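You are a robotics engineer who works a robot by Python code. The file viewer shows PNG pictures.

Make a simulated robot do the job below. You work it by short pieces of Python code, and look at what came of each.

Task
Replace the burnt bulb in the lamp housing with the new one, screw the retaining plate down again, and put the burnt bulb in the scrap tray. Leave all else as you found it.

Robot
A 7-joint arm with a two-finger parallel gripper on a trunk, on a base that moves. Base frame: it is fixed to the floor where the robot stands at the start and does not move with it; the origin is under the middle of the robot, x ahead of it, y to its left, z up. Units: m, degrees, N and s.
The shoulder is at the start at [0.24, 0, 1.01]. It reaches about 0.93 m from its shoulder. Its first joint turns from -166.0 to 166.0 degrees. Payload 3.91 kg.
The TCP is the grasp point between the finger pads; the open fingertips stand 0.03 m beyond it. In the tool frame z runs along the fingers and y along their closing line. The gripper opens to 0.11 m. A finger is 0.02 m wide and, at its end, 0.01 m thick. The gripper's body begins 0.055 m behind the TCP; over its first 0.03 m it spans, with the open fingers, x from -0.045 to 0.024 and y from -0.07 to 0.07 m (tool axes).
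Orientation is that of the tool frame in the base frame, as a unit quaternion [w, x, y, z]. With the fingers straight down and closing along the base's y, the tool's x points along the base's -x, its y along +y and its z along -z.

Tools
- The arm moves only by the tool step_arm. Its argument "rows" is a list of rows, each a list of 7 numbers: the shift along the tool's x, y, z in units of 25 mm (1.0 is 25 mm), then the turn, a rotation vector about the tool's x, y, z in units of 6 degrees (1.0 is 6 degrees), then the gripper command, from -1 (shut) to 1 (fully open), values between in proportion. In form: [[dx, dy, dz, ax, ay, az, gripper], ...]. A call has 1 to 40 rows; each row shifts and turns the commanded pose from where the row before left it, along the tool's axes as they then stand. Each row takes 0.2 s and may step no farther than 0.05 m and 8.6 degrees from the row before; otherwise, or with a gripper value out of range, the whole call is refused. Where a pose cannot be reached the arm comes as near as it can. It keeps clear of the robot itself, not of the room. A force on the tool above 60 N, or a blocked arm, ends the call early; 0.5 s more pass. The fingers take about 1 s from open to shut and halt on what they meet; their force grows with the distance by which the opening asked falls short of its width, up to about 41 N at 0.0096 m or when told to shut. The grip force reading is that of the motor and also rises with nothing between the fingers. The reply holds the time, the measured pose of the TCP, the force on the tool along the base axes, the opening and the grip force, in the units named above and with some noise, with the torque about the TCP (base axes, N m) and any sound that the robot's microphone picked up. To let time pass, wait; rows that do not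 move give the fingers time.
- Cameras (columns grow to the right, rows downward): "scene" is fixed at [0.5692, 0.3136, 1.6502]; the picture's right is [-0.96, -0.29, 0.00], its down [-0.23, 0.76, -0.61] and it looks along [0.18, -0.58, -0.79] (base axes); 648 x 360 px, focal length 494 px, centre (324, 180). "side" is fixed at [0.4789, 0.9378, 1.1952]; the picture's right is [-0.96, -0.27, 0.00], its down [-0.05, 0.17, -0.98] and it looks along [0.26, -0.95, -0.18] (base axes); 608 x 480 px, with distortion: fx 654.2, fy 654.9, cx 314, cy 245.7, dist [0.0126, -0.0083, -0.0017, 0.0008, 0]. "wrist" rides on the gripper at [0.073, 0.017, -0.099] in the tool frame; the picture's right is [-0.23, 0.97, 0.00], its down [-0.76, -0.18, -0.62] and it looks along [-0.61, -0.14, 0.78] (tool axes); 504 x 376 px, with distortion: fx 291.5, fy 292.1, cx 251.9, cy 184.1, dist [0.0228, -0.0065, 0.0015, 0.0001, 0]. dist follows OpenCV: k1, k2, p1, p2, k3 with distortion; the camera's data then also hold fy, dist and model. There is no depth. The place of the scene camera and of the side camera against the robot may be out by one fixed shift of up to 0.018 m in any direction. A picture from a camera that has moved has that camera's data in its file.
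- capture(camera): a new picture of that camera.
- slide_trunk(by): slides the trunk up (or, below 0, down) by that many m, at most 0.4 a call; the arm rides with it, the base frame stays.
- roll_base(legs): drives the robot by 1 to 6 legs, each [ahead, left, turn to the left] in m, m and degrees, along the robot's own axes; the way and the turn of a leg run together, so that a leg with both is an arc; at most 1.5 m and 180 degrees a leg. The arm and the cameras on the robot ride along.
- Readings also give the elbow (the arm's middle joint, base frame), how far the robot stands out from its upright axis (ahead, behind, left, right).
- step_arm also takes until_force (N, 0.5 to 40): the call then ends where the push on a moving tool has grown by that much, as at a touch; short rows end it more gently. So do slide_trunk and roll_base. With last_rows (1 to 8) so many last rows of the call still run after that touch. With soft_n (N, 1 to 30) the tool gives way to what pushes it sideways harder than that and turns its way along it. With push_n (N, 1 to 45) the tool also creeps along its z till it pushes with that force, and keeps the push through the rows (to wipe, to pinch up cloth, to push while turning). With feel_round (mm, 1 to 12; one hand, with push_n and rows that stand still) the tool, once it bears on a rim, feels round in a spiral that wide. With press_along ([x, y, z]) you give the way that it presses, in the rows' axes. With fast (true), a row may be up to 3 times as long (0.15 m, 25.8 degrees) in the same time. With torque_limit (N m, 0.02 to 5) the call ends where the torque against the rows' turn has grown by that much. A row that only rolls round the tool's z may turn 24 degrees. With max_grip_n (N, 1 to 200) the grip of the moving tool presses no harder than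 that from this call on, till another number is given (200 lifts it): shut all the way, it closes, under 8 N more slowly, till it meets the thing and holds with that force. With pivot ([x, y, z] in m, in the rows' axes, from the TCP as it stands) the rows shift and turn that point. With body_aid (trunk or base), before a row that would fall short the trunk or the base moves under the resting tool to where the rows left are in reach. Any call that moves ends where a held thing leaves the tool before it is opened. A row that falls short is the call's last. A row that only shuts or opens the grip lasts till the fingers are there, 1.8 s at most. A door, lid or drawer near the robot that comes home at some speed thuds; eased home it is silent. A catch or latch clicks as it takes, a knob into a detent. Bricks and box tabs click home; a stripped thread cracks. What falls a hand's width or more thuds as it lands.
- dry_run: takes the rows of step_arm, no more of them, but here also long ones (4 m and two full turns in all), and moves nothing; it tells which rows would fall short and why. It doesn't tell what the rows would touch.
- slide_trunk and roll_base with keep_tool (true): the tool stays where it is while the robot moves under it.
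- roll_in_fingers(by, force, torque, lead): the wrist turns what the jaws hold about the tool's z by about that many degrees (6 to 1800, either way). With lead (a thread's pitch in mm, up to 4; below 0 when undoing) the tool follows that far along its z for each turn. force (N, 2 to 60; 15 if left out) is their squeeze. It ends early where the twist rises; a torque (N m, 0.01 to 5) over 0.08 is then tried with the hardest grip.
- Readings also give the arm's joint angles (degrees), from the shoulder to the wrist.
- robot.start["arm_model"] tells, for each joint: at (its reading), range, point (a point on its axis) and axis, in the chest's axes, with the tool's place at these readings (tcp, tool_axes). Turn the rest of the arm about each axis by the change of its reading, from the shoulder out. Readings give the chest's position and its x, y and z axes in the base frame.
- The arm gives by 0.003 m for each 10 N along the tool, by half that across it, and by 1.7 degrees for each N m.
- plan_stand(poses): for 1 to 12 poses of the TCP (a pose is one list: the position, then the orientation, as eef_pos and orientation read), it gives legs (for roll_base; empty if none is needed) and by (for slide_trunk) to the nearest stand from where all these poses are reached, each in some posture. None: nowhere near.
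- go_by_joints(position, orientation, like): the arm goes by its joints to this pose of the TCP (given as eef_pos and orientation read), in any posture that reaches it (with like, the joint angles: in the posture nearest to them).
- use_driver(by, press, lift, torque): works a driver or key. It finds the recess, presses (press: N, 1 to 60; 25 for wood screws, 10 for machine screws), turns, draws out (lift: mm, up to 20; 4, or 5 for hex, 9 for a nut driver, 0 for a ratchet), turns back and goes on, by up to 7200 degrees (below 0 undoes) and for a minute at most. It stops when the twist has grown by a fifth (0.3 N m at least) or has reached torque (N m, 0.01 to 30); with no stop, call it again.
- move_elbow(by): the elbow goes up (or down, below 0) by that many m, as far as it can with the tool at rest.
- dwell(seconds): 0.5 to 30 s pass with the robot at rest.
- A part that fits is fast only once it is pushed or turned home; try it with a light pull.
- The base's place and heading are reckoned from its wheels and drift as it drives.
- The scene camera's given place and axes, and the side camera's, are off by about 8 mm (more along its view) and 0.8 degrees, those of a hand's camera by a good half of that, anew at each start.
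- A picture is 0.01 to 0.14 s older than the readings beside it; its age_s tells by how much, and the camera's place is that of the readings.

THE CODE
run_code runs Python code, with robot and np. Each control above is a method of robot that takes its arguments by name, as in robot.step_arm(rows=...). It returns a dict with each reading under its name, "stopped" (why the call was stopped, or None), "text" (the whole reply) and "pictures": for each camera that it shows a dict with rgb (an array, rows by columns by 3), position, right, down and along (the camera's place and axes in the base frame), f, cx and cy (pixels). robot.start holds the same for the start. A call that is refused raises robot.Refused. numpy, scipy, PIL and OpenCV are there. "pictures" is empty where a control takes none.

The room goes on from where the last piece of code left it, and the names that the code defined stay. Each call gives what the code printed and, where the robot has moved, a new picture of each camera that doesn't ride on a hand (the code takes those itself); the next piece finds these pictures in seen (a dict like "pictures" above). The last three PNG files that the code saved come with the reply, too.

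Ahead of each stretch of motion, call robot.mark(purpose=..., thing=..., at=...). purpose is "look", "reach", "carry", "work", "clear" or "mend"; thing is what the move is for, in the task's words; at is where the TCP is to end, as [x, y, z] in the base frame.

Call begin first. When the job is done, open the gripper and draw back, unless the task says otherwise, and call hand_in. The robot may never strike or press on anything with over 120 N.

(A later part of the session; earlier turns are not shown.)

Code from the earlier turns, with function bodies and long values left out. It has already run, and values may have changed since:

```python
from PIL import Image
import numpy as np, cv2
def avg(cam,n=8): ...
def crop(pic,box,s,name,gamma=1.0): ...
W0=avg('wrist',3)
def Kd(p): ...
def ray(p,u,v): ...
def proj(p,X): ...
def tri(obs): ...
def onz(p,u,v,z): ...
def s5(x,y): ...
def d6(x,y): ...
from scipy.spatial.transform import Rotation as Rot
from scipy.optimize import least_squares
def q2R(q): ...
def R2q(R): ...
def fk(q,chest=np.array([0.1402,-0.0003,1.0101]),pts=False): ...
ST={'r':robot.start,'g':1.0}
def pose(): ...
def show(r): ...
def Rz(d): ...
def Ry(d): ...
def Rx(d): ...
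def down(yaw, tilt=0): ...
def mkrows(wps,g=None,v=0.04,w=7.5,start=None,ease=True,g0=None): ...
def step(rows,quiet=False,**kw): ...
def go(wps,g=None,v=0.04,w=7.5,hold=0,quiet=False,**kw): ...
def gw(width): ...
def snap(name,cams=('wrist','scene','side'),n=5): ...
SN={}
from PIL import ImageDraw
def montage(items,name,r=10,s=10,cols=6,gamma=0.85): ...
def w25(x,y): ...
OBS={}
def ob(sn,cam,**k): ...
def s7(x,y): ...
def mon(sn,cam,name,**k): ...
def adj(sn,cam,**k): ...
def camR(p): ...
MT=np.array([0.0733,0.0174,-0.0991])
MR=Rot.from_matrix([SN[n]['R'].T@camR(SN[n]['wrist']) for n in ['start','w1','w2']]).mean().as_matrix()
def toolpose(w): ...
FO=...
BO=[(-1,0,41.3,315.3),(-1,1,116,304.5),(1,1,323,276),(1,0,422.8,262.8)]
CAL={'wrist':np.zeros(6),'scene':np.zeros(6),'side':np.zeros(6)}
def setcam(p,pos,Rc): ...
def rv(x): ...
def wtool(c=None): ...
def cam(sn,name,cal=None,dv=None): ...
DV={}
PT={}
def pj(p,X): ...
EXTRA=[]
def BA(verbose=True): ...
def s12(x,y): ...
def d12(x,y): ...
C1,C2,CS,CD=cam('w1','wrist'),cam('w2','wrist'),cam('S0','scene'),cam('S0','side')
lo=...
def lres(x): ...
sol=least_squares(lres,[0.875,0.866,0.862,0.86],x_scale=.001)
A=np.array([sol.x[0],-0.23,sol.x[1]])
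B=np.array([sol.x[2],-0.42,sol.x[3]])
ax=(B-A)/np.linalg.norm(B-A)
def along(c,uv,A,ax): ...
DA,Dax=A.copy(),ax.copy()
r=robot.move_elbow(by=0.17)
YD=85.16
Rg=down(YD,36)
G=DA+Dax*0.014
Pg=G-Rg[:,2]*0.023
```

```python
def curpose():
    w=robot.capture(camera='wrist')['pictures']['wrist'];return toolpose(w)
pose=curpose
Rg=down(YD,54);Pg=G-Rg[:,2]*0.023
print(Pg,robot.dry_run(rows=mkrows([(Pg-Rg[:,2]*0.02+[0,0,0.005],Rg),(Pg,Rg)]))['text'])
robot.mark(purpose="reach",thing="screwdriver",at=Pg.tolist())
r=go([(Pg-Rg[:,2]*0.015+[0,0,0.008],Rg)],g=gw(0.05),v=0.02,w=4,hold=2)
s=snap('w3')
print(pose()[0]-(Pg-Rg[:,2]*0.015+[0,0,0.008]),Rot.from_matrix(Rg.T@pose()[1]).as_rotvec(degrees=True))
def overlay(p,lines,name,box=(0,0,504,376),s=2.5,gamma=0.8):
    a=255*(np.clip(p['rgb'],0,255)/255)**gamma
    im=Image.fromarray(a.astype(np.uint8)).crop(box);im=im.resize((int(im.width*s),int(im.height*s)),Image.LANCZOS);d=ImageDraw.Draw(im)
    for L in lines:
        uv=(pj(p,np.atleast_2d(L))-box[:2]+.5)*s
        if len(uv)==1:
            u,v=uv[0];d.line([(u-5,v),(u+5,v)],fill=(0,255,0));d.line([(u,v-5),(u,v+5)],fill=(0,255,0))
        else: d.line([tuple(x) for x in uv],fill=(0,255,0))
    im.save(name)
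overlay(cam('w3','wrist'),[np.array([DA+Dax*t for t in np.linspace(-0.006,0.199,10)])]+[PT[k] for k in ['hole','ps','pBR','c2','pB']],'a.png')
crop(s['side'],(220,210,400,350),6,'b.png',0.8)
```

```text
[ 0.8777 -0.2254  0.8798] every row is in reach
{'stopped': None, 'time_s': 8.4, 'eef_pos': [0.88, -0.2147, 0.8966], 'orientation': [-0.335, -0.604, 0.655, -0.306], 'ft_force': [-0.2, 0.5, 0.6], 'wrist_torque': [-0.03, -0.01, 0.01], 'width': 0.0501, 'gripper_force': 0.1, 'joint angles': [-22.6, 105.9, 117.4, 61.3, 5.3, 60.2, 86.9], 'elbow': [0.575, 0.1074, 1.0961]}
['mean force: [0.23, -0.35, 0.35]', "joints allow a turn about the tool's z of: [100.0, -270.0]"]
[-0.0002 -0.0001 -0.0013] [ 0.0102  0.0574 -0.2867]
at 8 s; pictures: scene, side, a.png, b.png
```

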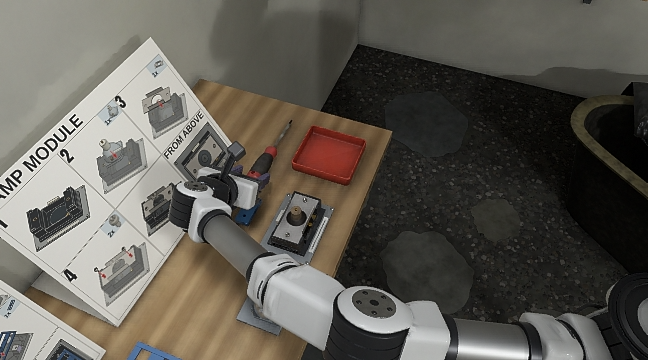

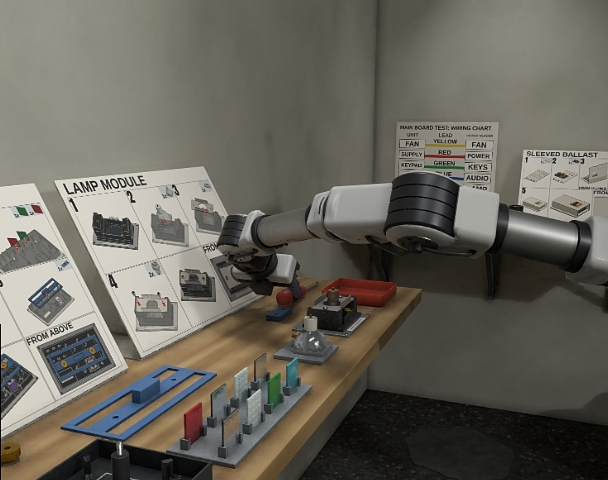

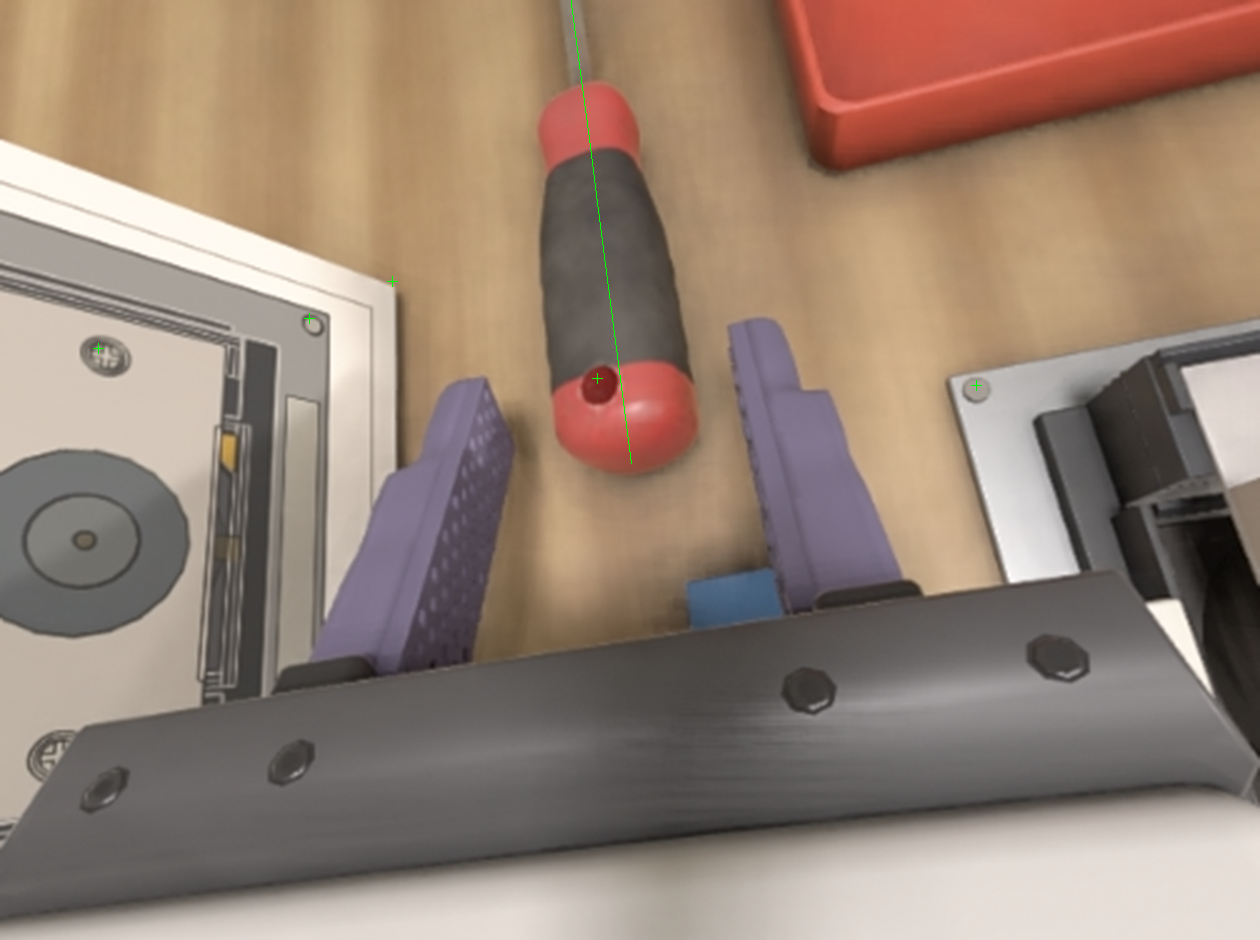

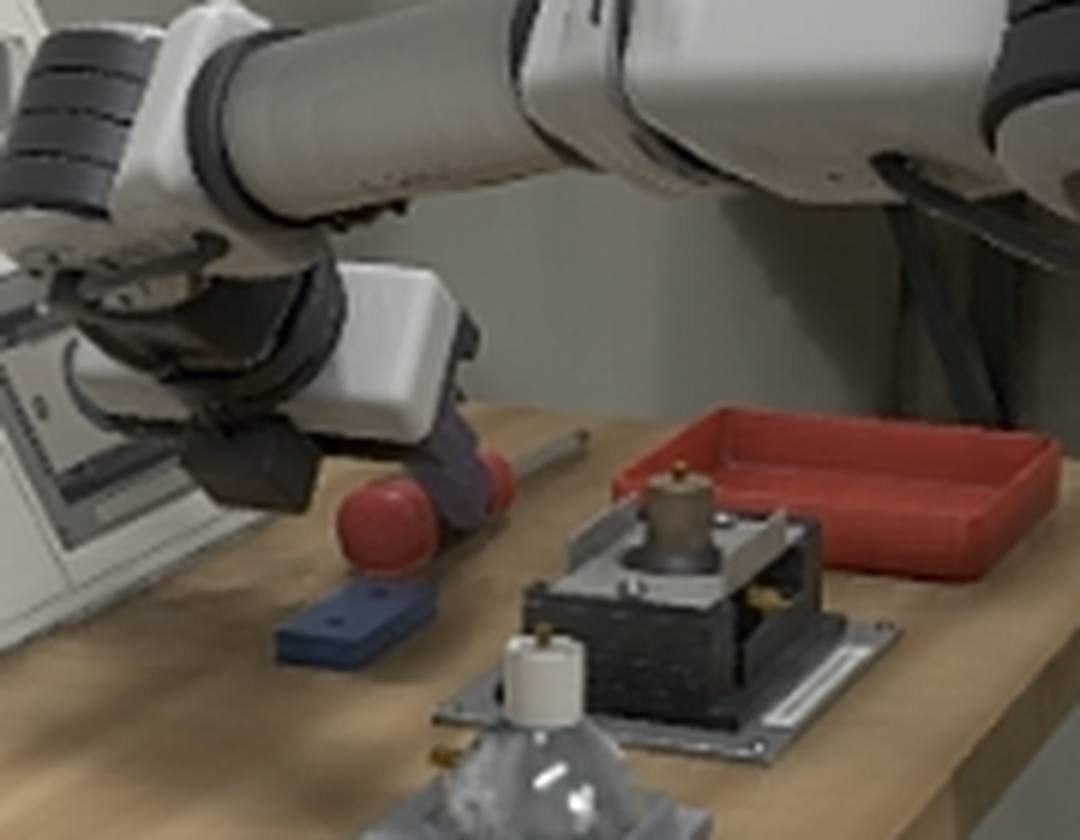

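```python
ob('w3','wrist',hole=w25(599,385),ps=w25(313,324),pBR=w25(394,287),c2=w25(977,389),pB=w25(105,356),k2=w25(948,377))
FO+=[('w3',-1,1,*w25(485,377)),('w3',-1,-1,*w25(515,447)),('w3',1,1,*w25(727,324))]
mon(['w3'],['wrist'],'a.png')
print(pose()[0])
r=robot.dwell(seconds=0.5);ST['r']=r;show(r);print(pose()[0],R2q(pose()[1]),fk(r['joint angles'],np.array(r['chest position']))[0],r['chest position'])
BA()
```

```text
[ 0.8786 -0.2134  0.8953]
{'stopped': None, 'time_s': 8.9, 'eef_pos': [0.88, -0.2146, 0.8965], 'orientation': [-0.334, -0.605, 0.654, -0.307], 'ft_force': [0.5, 0.1, 0.5], 'wrist_torque': [0.02, -0.01, 0.0], 'width': 0.0501, 'gripper_force': 0.0, 'joint angles': [-22.7, 105.9, 117.5, 61.4, 5.3, 60.1, 86.9], 'elbow': [0.5735, 0.1046, 1.0933]}
['mean force: [-0.17, -0.46, 0.01]']
[ 0.8786 -0.2132  0.8952] [-0.33510169142890117, -0.6046481411688153, 0.6542684325975315, -0.30665990916478686] [ 0.8787 -0.2134  0.8956] [0.1391, 0.0002, 1.0103]
cost 18.988202487733897 f [ 0.0096  0.0006  0.0306  0.0234  0.0458  0.0251 -0.0626]
wrist [ 0.0082  0.0053 -0.0018 -0.0028  0.0027  0.0033] [0.0009 0.0004 0.0008 0.0022 0.0042 0.0024]
scene [-0.0058  0.0091  0.0107 -0.0056  0.0029 -0.0078] [0.0045 0.0044 0.0054 0.0053 0.005  0.0036]
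side [0.0046 0.0033 0.0021 0.0014 0.0145 0.0075] [0.0046 0.0054 0.0045 0.0032 0.0043 0.0039]
w1 [-0.0001  0.     -0.0001 -0.      0.0004 -0.0001]
w2 [ 0.      0.0002 -0.0004  0.0004  0.      0.0009]
w3 [ 0.     -0.0003  0.0005 -0.0002 -0.0004 -0.0005]
bA [ 0.863  -0.1483  0.8606] [0.0005 0.0007 0.0011]
bB [ 0.8603 -0.1817  0.8606] [0.0005 0.0006 0.0011]
c1 [ 0.7062 -0.2174  0.854 ] [0.0006 0.0006 0.001 ]
c2 [ 0.7992 -0.2247  0.854 ] [0.0004 0.0006 0.001 ]
c3 [ 0.8082 -0.0947  0.854 ] [0.0009 0.0012 0.001 ]
c4 [ 0.7162 -0.088   0.8541] [0.0009 0.0013 0.001 ]
hole [ 0.8792 -0.2395  0.8804] [0.0004 0.0006 0.0011]
k1 [ 0.7013 -0.2215  0.8532] [0.0006 0.0006 0.0011]
k2 [ 0.8033 -0.2296  0.8522] [0.0004 0.0006 0.0011]
new [0.7508 0.011  0.9129] [0.0012 0.0016 0.0015]
old [ 0.7577 -0.1567  0.9155] [0.0005 0.0006 0.001 ]
pB [ 0.9685 -0.261   0.9093] [0.0009 0.0008 0.0011]
pBL [0.9817 0.1175 0.8542] [0.0018 0.0017 0.0012]
pBR [ 0.9326 -0.2956  0.8542] [0.0007 0.0009 0.0012]
pTR [ 1.0794 -0.3131  1.1111] [0.0024 0.003  0.0022]
ps [ 0.9462 -0.2788  0.8732] [0.0008 0.0008 0.0012]
sA [ 0.761  -0.1155  0.8903] [0.0006 0.0008 0.001 ]
sB [ 0.7545 -0.1984  0.8903] [0.0005 0.0006 0.001 ]
tc [ 0.6349 -0.4633  0.8493] [0.0016 0.0033 0.0022]
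tip [ 0.8617 -0.4275  0.8542] [0.0016 0.0031 0.0022]
[('start', 'F', (-1, 1), array([-1.1,  0.1]))]
at 9 s; pictures: scene, side, a.png
```

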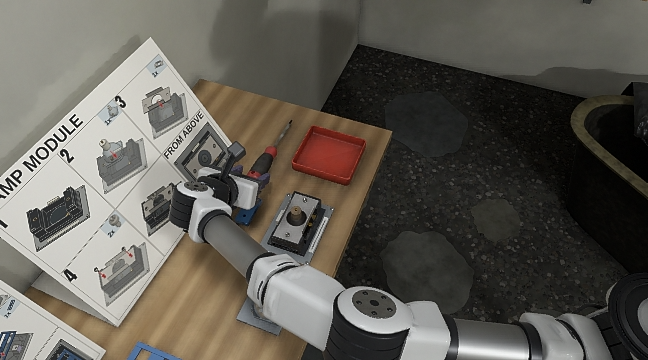

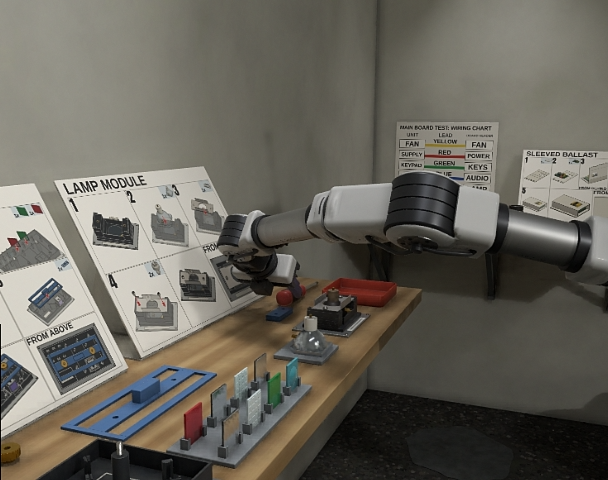

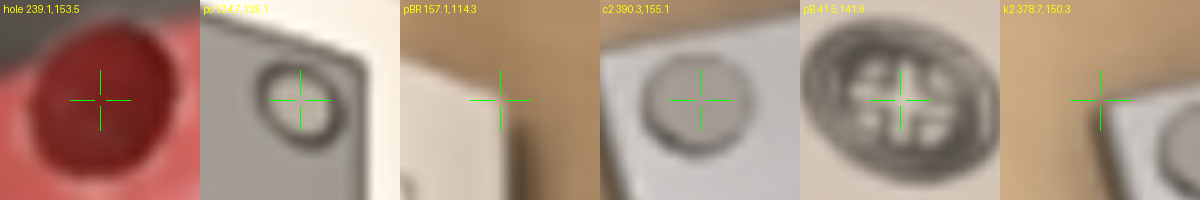

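```python
TZ=0.850
C1,C2,C3,CS,CD=cam('w1','wrist'),cam('w2','wrist'),cam('w3','wrist'),cam('S0','scene'),cam('S0','side')
lo=[(C2,w25(519,2)),(C2,w25(527,52)),(C2,w25(534,95)),(C2,w25(553,230)),(C2,w25(567,340)),(C1,w25(2,188)),(C1,w25(120,297)),(C1,w25(183,354)),(C1,w25(308,470)),
    (CS,s12(680,122)),(CS,s12(560,310)),(CS,s12(485,425)),(CS,s12(235,815)),(CD,d12(690,152)),(CD,d12(560,215)),(CD,d12(297,333)),(C3,w25(571,2)),(C3,w25(581,80)),(C3,w25(589,130)),(C3,w25(625,415))]
sol=least_squares(lres,[0.875,0.866,0.862,0.86],x_scale=.001);print(sol.x,np.round(sol.fun,1))
DA=np.array([sol.x[0],-0.23,sol.x[1]]);B=np.array([sol.x[2],-0.42,sol.x[3]]);Dax=(B-DA)/np.linalg.norm(B-DA)
print(along(C3,w25(631,473),DA,Dax),along(CS,s12(684,116),DA,Dax),np.degrees(np.arctan2(Dax[1],Dax[0])),np.degrees(np.arcsin(Dax[2])))
G=DA+Dax*0.015;Pg=G-Rg[:,2]*0.023
print(G,Pg,'corner',Pg+Rg@[-0.01,0,0.0306])
r=go([(Pg,Rg)],v=0.006,until_force=4)
print(pose()[0]-Pg)
```

```text
[0.8775 0.8657 0.8613 0.8545] [-0.2  0.2  0.5  0.4 -0.2  0.4  0.   0.2 -0.2 -0.5 -0.3 -0.3  0.1 -0.4
 -0.  -0.1 -0.2 -0.3  0.3 -0.2]
(np.float64(-0.007046159635990677), np.float64(0.000491357566618094)) (np.float64(0.1993733069715907), np.float64(0.0011167887816774915)) -94.87695921856191 -3.3740890427043286
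[ 0.8762 -0.2449  0.8648] [ 0.8778 -0.2264  0.8783] corner [ 0.8762 -0.2452  0.8523]
{'stopped': None, 'time_s': 10.3, 'eef_pos': [0.8784, -0.2274, 0.88], 'orientation': [-0.334, -0.605, 0.655, -0.306], 'ft_force': [0.5, 0.1, -0.2], 'wrist_torque': [-0.03, -0.02, -0.03], 'width': 0.0501, 'gripper_force': 0.0, 'joint angles': [-21.4, 104.4, 117.6, 61.2, 6.0, 58.5, 87.1], 'elbow': [0.581, 0.1003, 1.0849]}
["joints allow a turn about the tool's z of: [100.0, -270.0]"]
[ 0.0001 -0.0001  0.0015]
at 10 s; pictures: scene, side
```

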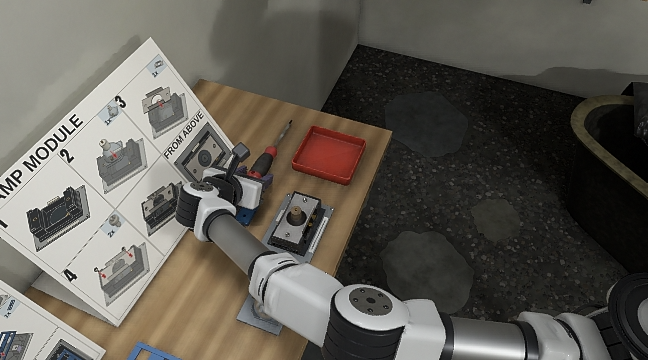

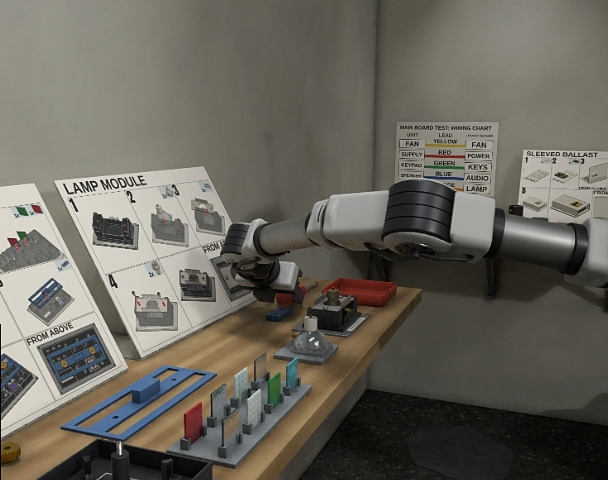

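```python
p,R=pose()
rows=mkrows([(p+[0,0,-0.0012],R)],g=gw(0.05))+[[0,0,0,0,0,0,-1]]
r=step(rows,max_grip_n=2.0)
s=snap('g1');print(pose()[0]-Pg)
overlay(cam('g1','wrist'),[np.array([DA+Dax*t for t in np.linspace(-0.006,0.199,10)])]+[PT[k] for k in ['hole','ps','pBR','c2','pB']],'a.png')
```

```text
{'stopped': None, 'time_s': 13.2, 'eef_pos': [0.8797, -0.227, 0.8795], 'orientation': [-0.333, -0.603, 0.657, -0.307], 'ft_force': [-0.3, 0.7, 0.1], 'wrist_torque': [-0.02, -0.02, 0.0], 'width': 0.0334, 'gripper_force': 1.9, 'joint angles': [-21.4, 104.2, 117.5, 61.2, 6.3, 58.4, 87.2], 'elbow': [0.5788, 0.1023, 1.0817]}
["joints allow a turn about the tool's z of: [100.0, -270.0]"]
[0.0008 0.0004 0.0002]
at 13 s; pictures: scene, side, a.png
```

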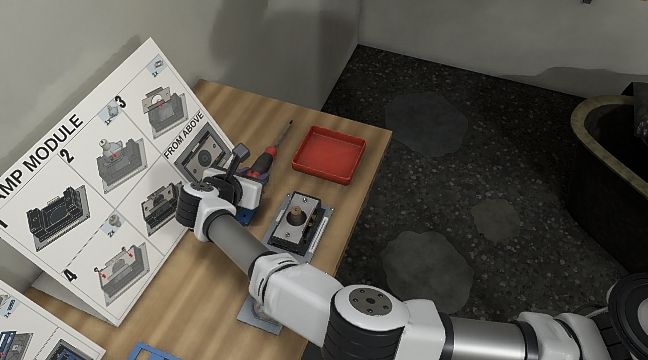

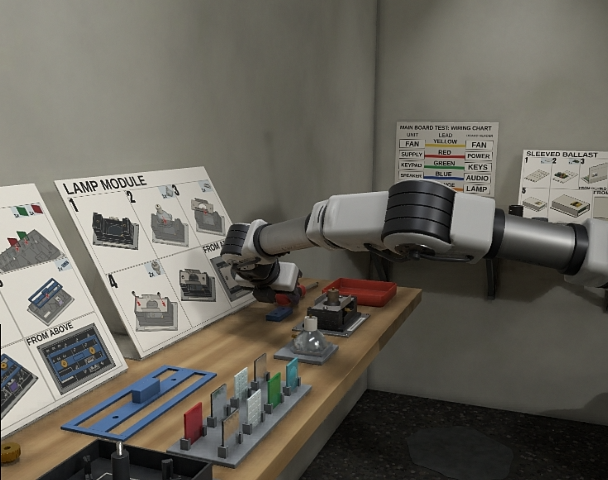

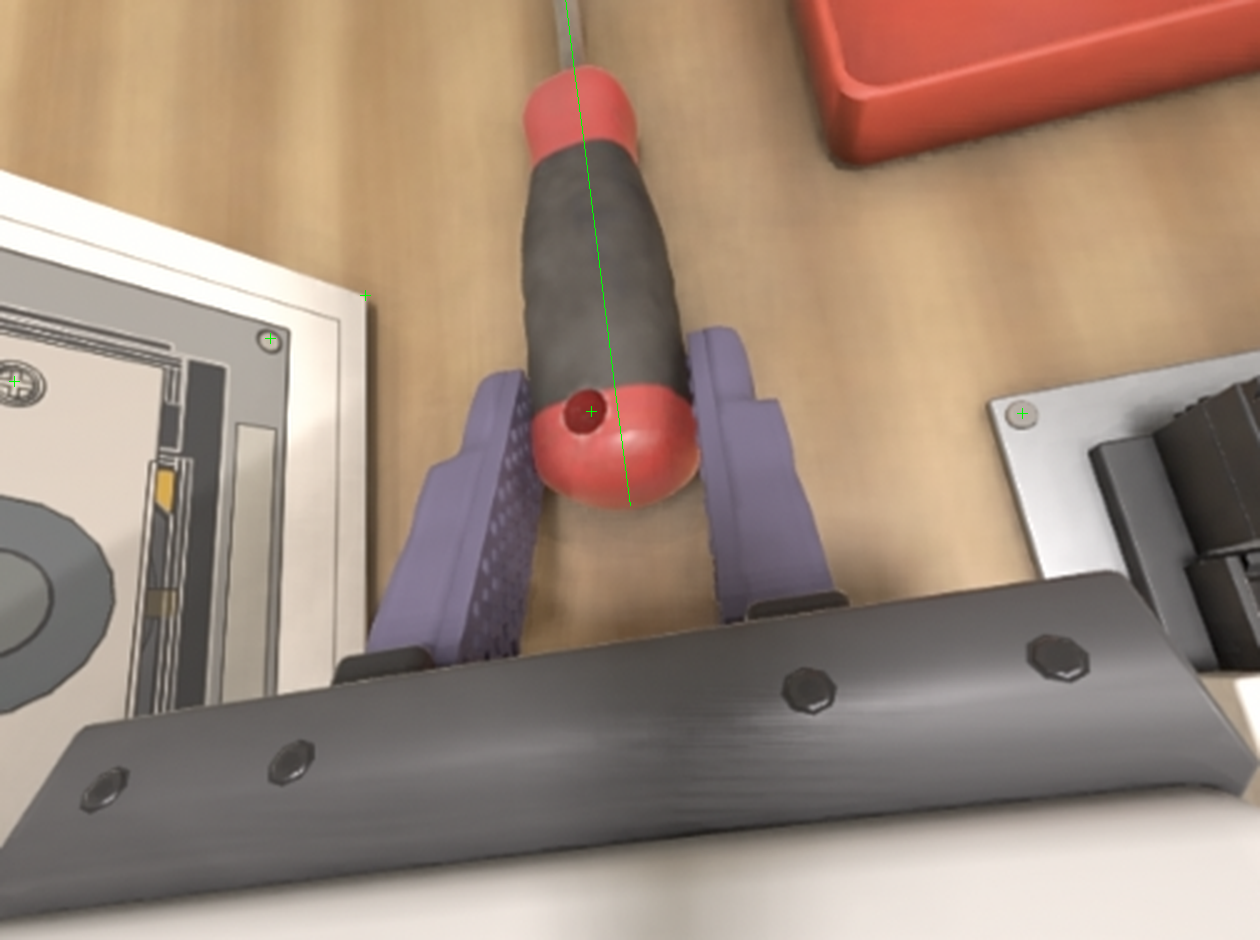

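```python
TIP0=DA+Dax*0.199;hd=np.array([Dax[0],Dax[1],0]);hd/=np.linalg.norm(hd)
p0,R0=pose();G0=p0+R0[:,2]*0.023;Lg=np.linalg.norm(TIP0-G0)
def arcp(a):
    a=np.radians(a);return TIP0-hd*Lg*np.cos(a)+np.array([0,0,Lg*np.sin(a)])-R0[:,2]*0.023
robot.mark(purpose="carry",thing="screwdriver",at=arcp(36).tolist())
r=go([(arcp(a),R0) for a in [8,13,18]],v=0.008)
s=snap('g2')
Gn=pose()[0]+pose()[1][:,2]*0.023
ln=[np.array([Gn+(TIP0-Gn)*t for t in np.linspace(-0.1,1,10)])]
overlay(cam('g2','wrist'),ln,'a.png')
overlay(cam('g2','side'),[TIP0],'b.png',(220,210,400,350),6)
overlay(cam('g2','scene'),[TIP0],'c.png',(200,100,340,220),7)
```

```text
{'stopped': None, 'time_s': 14.9, 'eef_pos': [0.8773, -0.236, 0.9259], 'orientation': [-0.332, -0.604, 0.656, -0.308], 'ft_force': [-0.1, 0.7, -0.5], 'wrist_torque': [0.02, 0.0, 0.02], 'width': 0.0336, 'gripper_force': 1.7, 'joint angles': [-21.4, 108.0, 115.5, 61.5, 6.3, 60.0, 83.4], 'elbow': [0.5751, 0.0977, 1.1089]}
["joints allow a turn about the tool's z of: [100.0, -270.0]"]
at 15 s; pictures: scene, side, a.png, b.png, c.png
```

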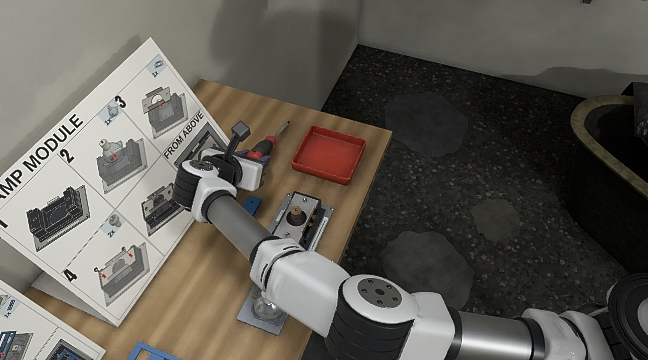

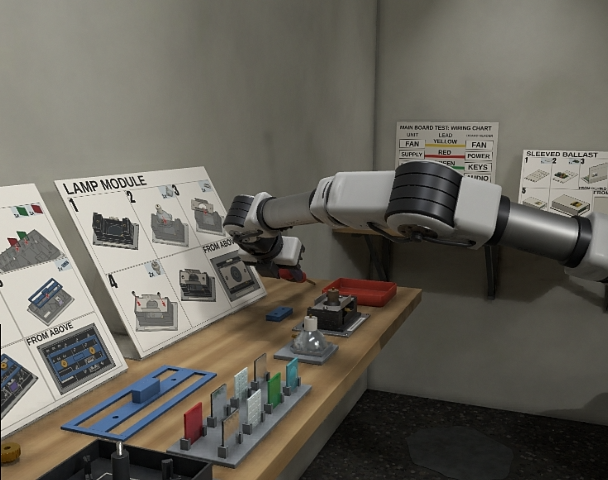

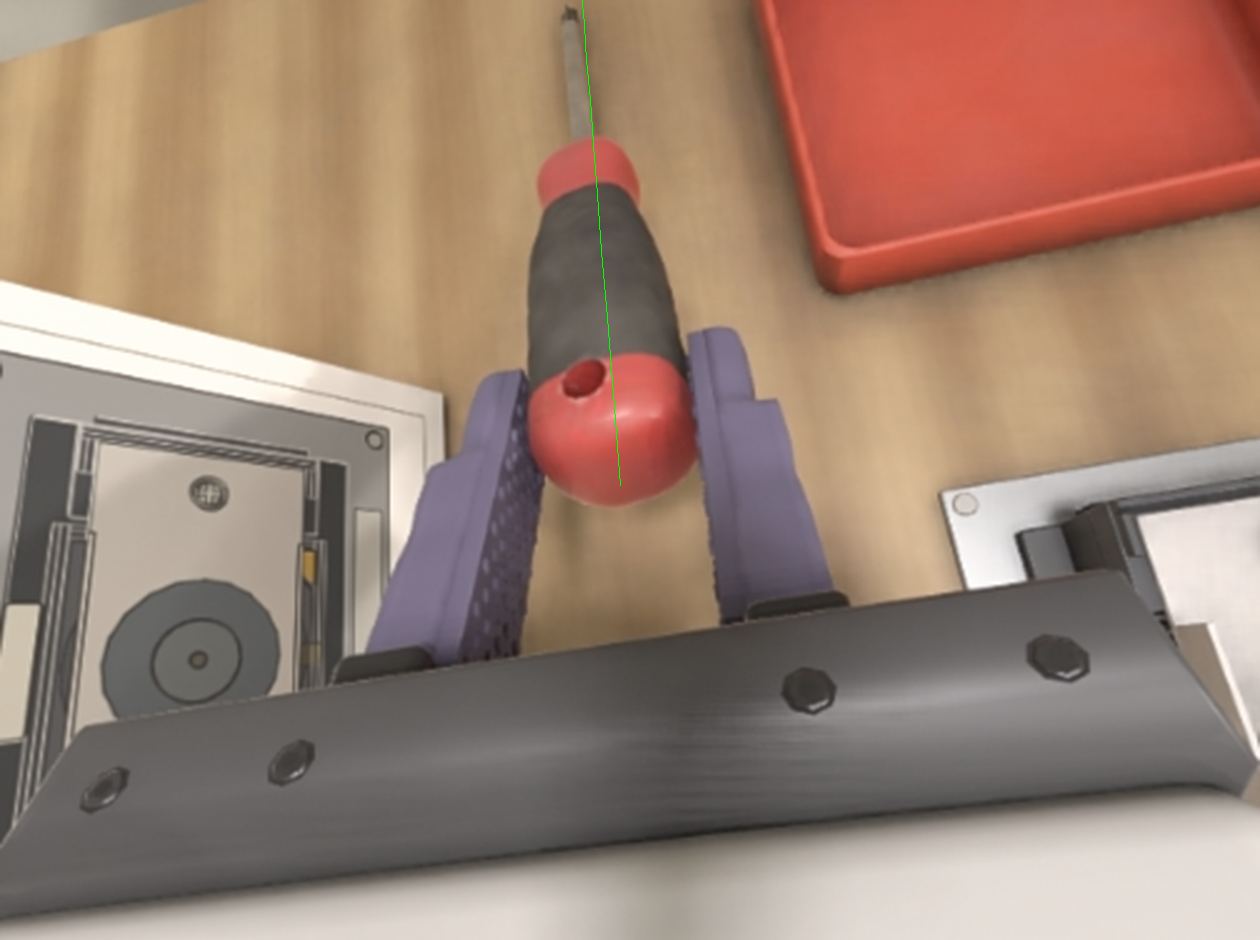

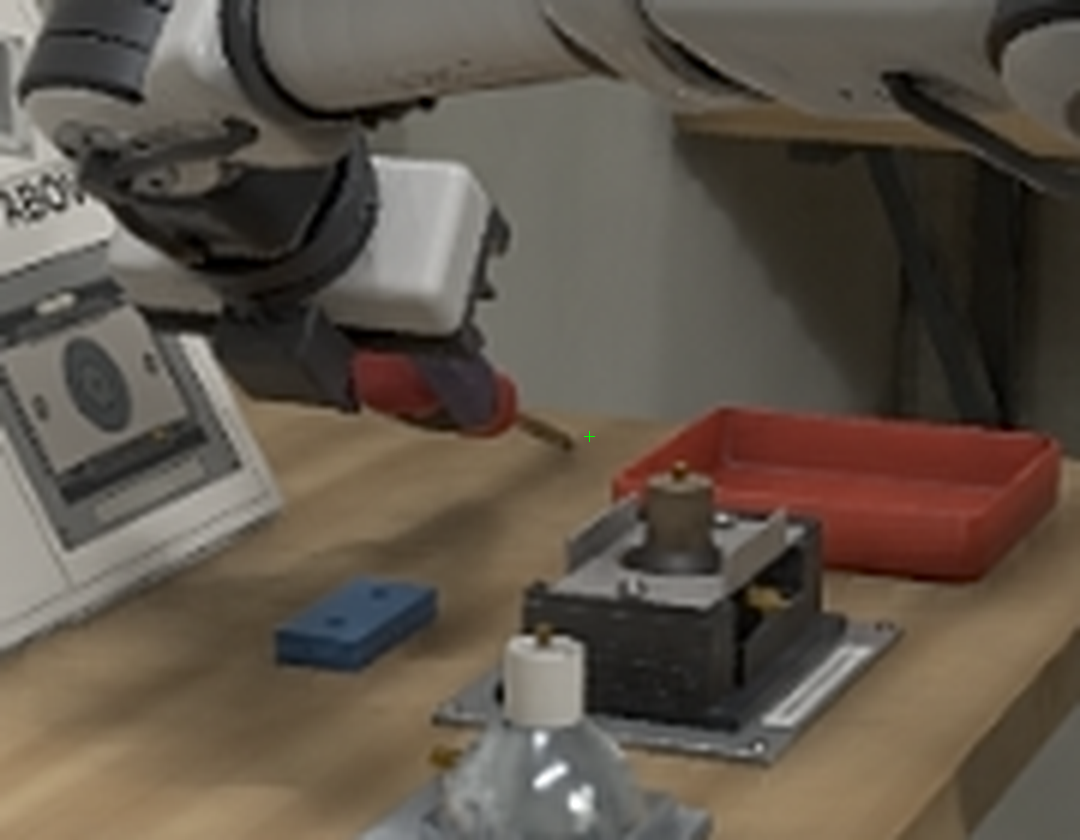

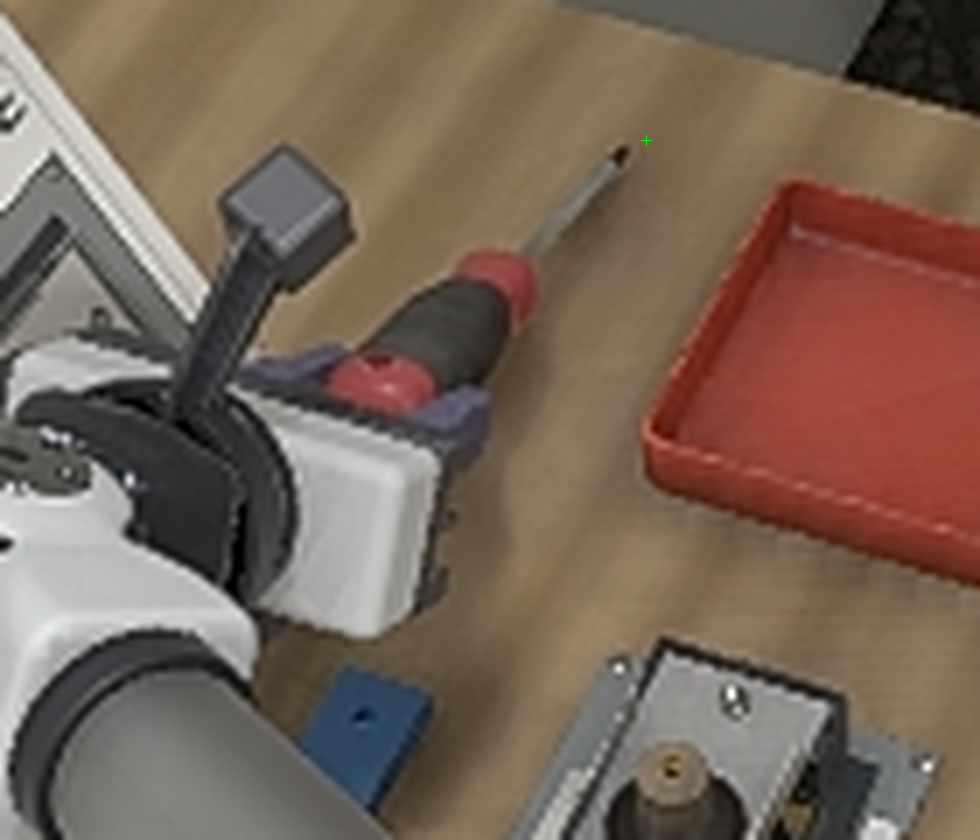

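```python
def tp(sn):
    t,R=toolpose(SN[sn]['wrist']);dv=DV.get(sn)
    if dv is not None: t=t+dv[:3];R=rv(dv[3:])@R
    return t,R
hv=PT['hole']-DA;print('hole t',hv@Dax,'rad',np.linalg.norm(hv-Dax*(hv@Dax)))
HT=0.199-hv@Dax;HR=np.linalg.norm(hv-Dax*(hv@Dax))
def fitdrv(sn,tips,holes,lines,x0=None):
    t,R=tp(sn);C={c:cam(sn,c) for c in ['wrist','scene','side'] if c in SN[sn]}
    def geo(x):
        T=x[:3];d=np.array([x[3],x[4],1]);d/=np.linalg.norm(d)
        e1=np.cross([0,1,0],d);e1/=np.linalg.norm(e1);e2=np.cross(d,e1)
        H=T-d*HT+HR*(e1*np.cos(x[5])+e2*np.sin(x[5]));return T,d,H
    def res(x):
        T,d,H=geo(x);r=[]
        for c,uv in tips: r+=list((pj(C[c],t+R@T)-uv)/0.6)
        for c,uv in holes: r+=list((pj(C[c],t+R@H)-uv)/0.6)
        for c,uv in lines:
            a,b=pj(C[c],t+R@T),pj(C[c],t+R@(T-d*0.19));u=(b-a)/np.linalg.norm(b-a);e=np.array(uv)-a;r.append((u[0]*e[1]-u[1]*e[0])/0.6)
        r.append((T-d*(T[2]-0.02)/d[2])[1]/0.0004);r.append(x[5]/0.5)
        return r
    s=least_squares(res,[0,0,0.19,0,0,0] if x0 is None else x0,x_scale=[.001]*3+[.01]*3)
    T,d,H=geo(s.x);sd=np.sqrt(np.diag(np.linalg.inv(s.jac.T@s.jac)))
    print('tip tool',T,'sd',sd[:3],'ang x,y',np.degrees(np.arctan(s.x[3:5])),'roll',np.degrees(s.x[5]),'\n axis at z=.02',T-d*(T[2]-0.02)/d[2],'butt',T-d*0.206,'tip base',t+R@T,'\n res',np.round(s.fun,1))
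    return T,d
def bx(box,s): return lambda x,y:(box[0]+x/s-.5,box[1]+y/s-.5)
fs=bx((200,100),7);fd=bx((220,210),6)
T,d=fitdrv('g2',[('wrist',w25(569,7)),('scene',fs(626,147)),('side',fd(572,447))],[('wrist',w25(584,378)),('scene',fs(377,360))],[('wrist',w25(582,135)),('wrist',w25(589,185)),('wrist',w25(613,420)),('scene',fs(530,255))])
```

```text
hole t 0.008487728665184421 rad 0.015396746286744364
tip tool [ 0.0526 -0.0064  0.2007] sd [0.0004 0.0005 0.0016] ang x,y [16.1137 -1.9919] roll -7.290339147699744 
 axis at z=.02 [ 0.0004 -0.0001  0.02  ] butt [-0.0046  0.0005  0.0029] tip base [ 0.8665 -0.4281  0.8499] 
 res [-0.2  0.5  1.  -0.5  0.6 -0.3 -0.1  0.2  0.7 -0.6  0.4 -0.7  0.4 -0.6
 -0.2 -0.3]
at 15 s; pictures: none, as the robot has not moved
```

```python
p0,R0=pose();TIP1=p0+R0@T;Gt=T-d*(T[2]-0.022)/d[2];Lg=np.linalg.norm(T-Gt);Gb=p0+R0@Gt
hd=(TIP1-Gb)*[1,1,0];hd/=np.linalg.norm(hd);a0=np.degrees(np.arcsin((Gb-TIP1)[2]/Lg));a1=np.degrees(np.arcsin(-R0[2,2]));print(a0,a1,Lg)
def arcp(a):
    a=np.radians(a);return TIP1-hd*Lg*np.cos(a)+np.array([0,0,Lg*np.sin(a)])-R0@Gt
r=go([(arcp(a),R0) for a in np.linspace(a0,a1+0.2,4)[1:]],v=0.009,quiet=True)
r=step([[0,0,0,0,0,0,-1]]*2,max_grip_n=25)
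s=snap('g3')
t,R=tp('g3');ln=[np.array([t+R@[0,0,z] for z in [0,0.1,0.208]])]
overlay(cam('g3','wrist'),ln,'a.png',(150,0,350,230),5)
overlay(cam('g3','side'),[TIP1],'b.png',(220,190,400,330),6)
overlay(cam('g3','scene'),[TIP1],'c.png',(200,100,340,220),7)
```

```text
20.146201286206054 36.27161304900451 0.18613990674268144
{'stopped': None, 'time_s': 18.1, 'eef_pos': [0.8748, -0.2615, 0.9726], 'orientation': [-0.332, -0.604, 0.656, -0.307], 'ft_force': [-0.2, 1.1, -1.2], 'wrist_torque': [-0.01, 0.0, 0.0], 'width': 0.0322, 'gripper_force': 23.4, 'joint angles': [-18.2, 111.7, 115.3, 59.1, 4.8, 61.9, 79.7], 'elbow': [0.5697, 0.0763, 1.1276]}
['mean force: [0.12, 0.17, 0.0]', "joints allow a turn about the tool's z of: [110.0, -260.0]"]
at 18 s; pictures: scene, side, a.png, b.png, c.png
```

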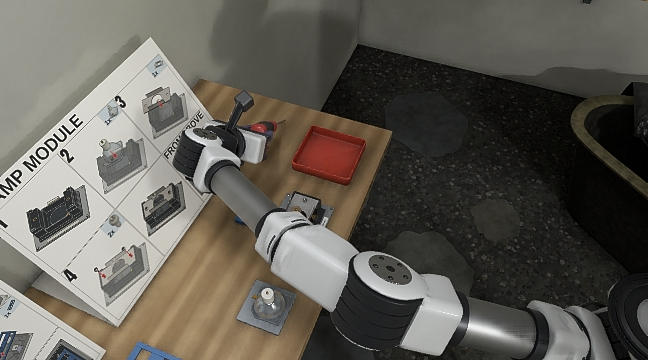

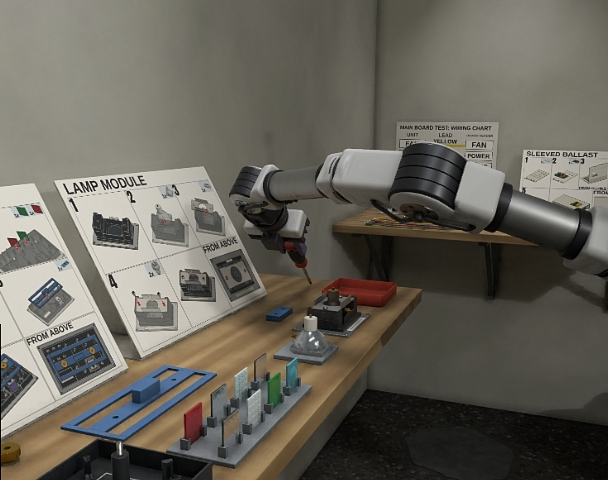

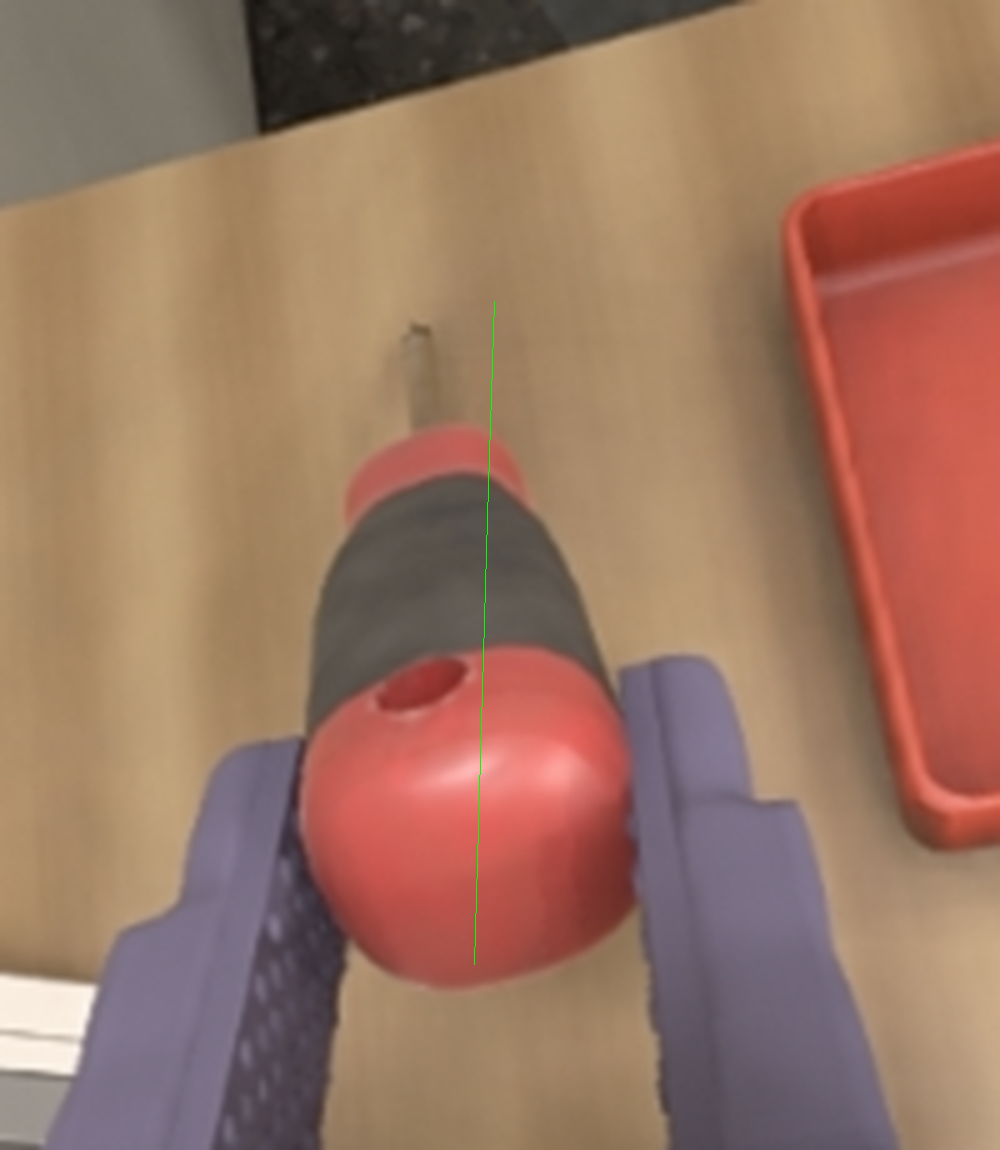

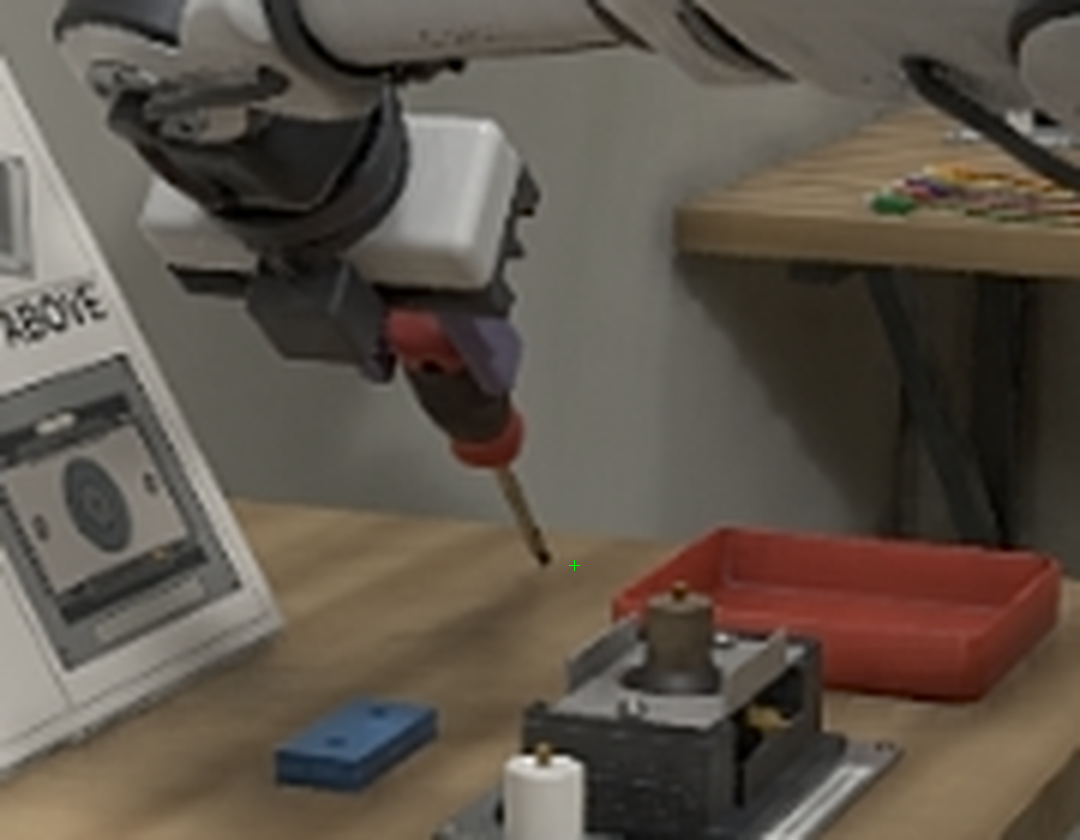

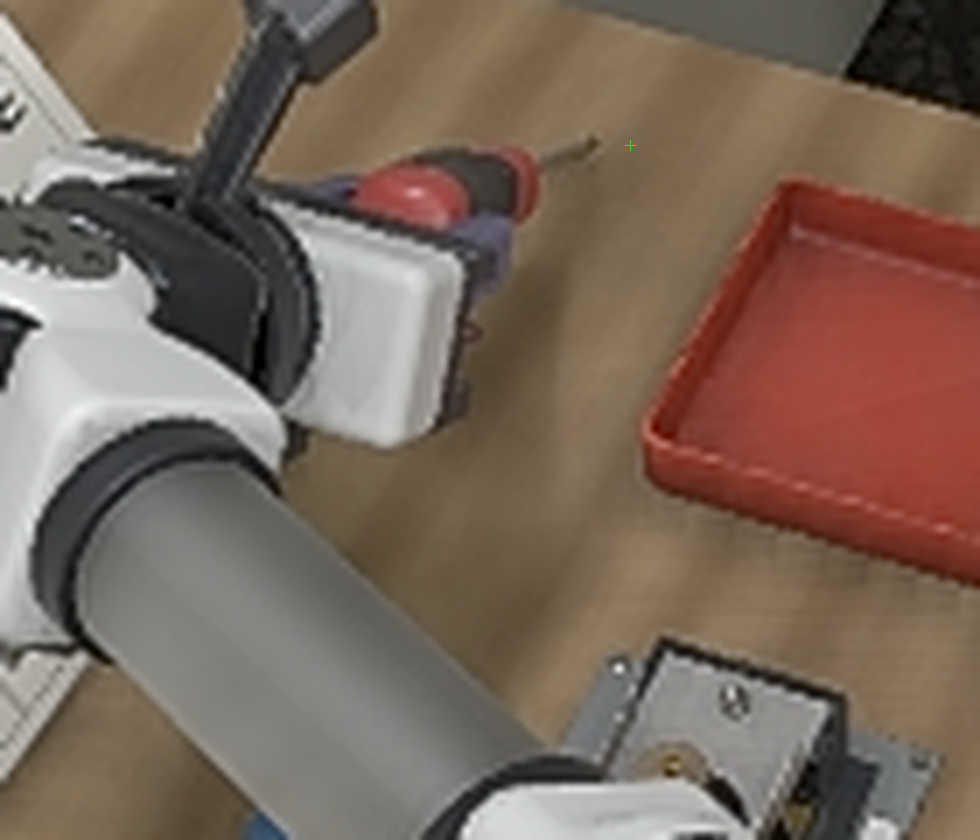

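```python
fw=bx((150,0),5);fd=bx((220,190),6)
T,d=fitdrv('g3',[('wrist',fw(418,326)),('scene',fs(598,140)),('side',fd(546,564))],[('wrist',fw(422,685))],[('wrist',fw(426,425)),('wrist',fw(437,500)),('wrist',fw(470,830)),('scene',fs(540,167)),('side',fd(500,470))])
```

```text
tip tool [-0.0005 -0.0163  0.2059] sd [0.0006 0.0005 0.0019] ang x,y [-1.5127 -4.9983] roll -1.9003014319247566 
 axis at z=.02 [ 0.0044 -0.      0.02  ] butt [0.0049 0.0017 0.0007] tip base [ 0.8765 -0.4273  0.8497] 
 res [-0.4  0.3  0.6  0.2  0.4  0.2  0.   0.1  0.4 -0.6  0.1 -0.4 -0.9 -0.
 -0.1]
at 18 s; pictures: none, as the robot has not moved
```

```python
Rv=down(165);spot=np.array([0.76,-0.256,TZ+0.012]);Pv=spot-Rv@T
robot.mark(purpose="carry",thing="screwdriver",at=Pv.tolist())
r=robot.slide_trunk(by=0.11);ST['r']=r;show(r)
wps=[(Pv+[0.015,-0.005,0.04],down(150,8)),(Pv,Rv)]
rows=mkrows(wps);print(len(rows),robot.dry_run(rows=rows)['text'])
p,R=pose()
for row in rows:
    p=p+R@np.array(row[:3])*.025;R=R@rv(np.radians(np.array(row[3:6])*6));print(p+R@T)
```

```text
{'stopped': None, 'time_s': 20.0, 'eef_pos': [0.8755, -0.2602, 1.0807], 'orientation': [-0.333, -0.603, 0.656, -0.309], 'ft_force': [-0.4, 0.5, -1.2], 'wrist_torque': [0.07, -0.01, 0.02], 'width': 0.032, 'gripper_force': 23.0, 'joint angles': [-18.4, 112.0, 115.9, 59.4, 3.8, 61.6, 80.3], 'elbow': [0.5739, 0.0762, 1.238]}
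14 every row is in reach
[ 0.8785 -0.4234  0.9546]
[ 0.8796 -0.4142  0.9456]
[ 0.8791 -0.4032  0.9371]
[ 0.8769 -0.3907  0.9292]
[ 0.8729 -0.3767  0.9221]
[ 0.8669 -0.3617  0.9159]
[ 0.8589 -0.3458  0.9108]
[ 0.8488 -0.3294  0.907 ]
[ 0.8368 -0.3127  0.9045]
[ 0.8227 -0.296   0.9034]
[ 0.8068 -0.2796  0.9037]
[ 0.7888 -0.2686  0.8885]
[ 0.7698 -0.2598  0.8706]
[ 0.76  -0.256  0.862]
at 20 s; pictures: scene, side
```

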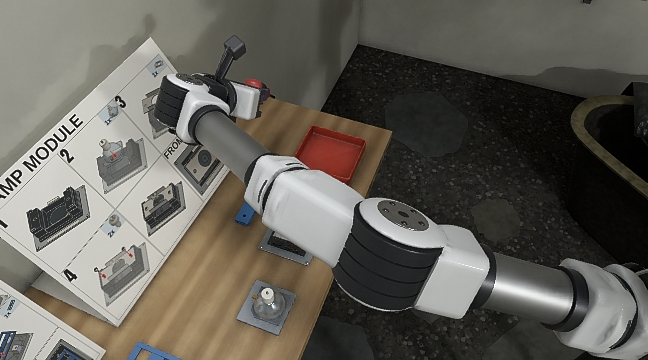

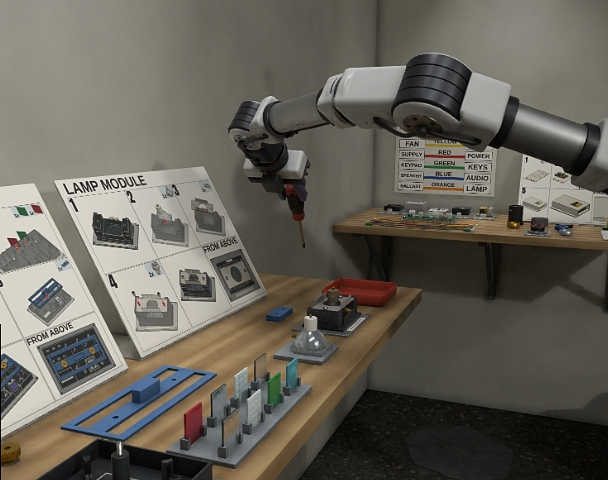

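```python
r=step(rows+[[0,0,0,0,0,0,-1]])
s=snap('v1')
t,R=tp('v1');print(t-Pv);ln=[np.array([t+R@[0,0,z] for z in [0,0.1,0.208]]),t+R@T]
overlay(cam('v1','wrist'),ln+[PT[k] for k in ['sA','sB','old','c1','c2']],'a.png')
overlay(cam('v1','side'),ln,'b.png',(290,160,410,330),7)
overlay(cam('v1','scene'),ln,'c.png',(240,70,380,240),7)
```

```text
{'stopped': None, 'time_s': 23.1, 'eef_pos': [0.7559, -0.2722, 1.0677], 'orientation': [-0.002, 0.991, -0.133, 0.0], 'ft_force': [-0.1, -0.2, -2.1], 'wrist_torque': [-0.02, 0.02, 0.0], 'width': 0.032, 'gripper_force': 22.6, 'joint angles': [-12.3, 116.1, 99.1, 78.2, 62.7, 87.4, -47.9], 'elbow': [0.568, 0.0354, 1.2689]}
["joints allow a turn about the tool's z of: [220.0, -120.0]"]
[-0.001   0.0001 -0.0006]
at 23 s; pictures: scene, side, a.png, b.png, c.png
```

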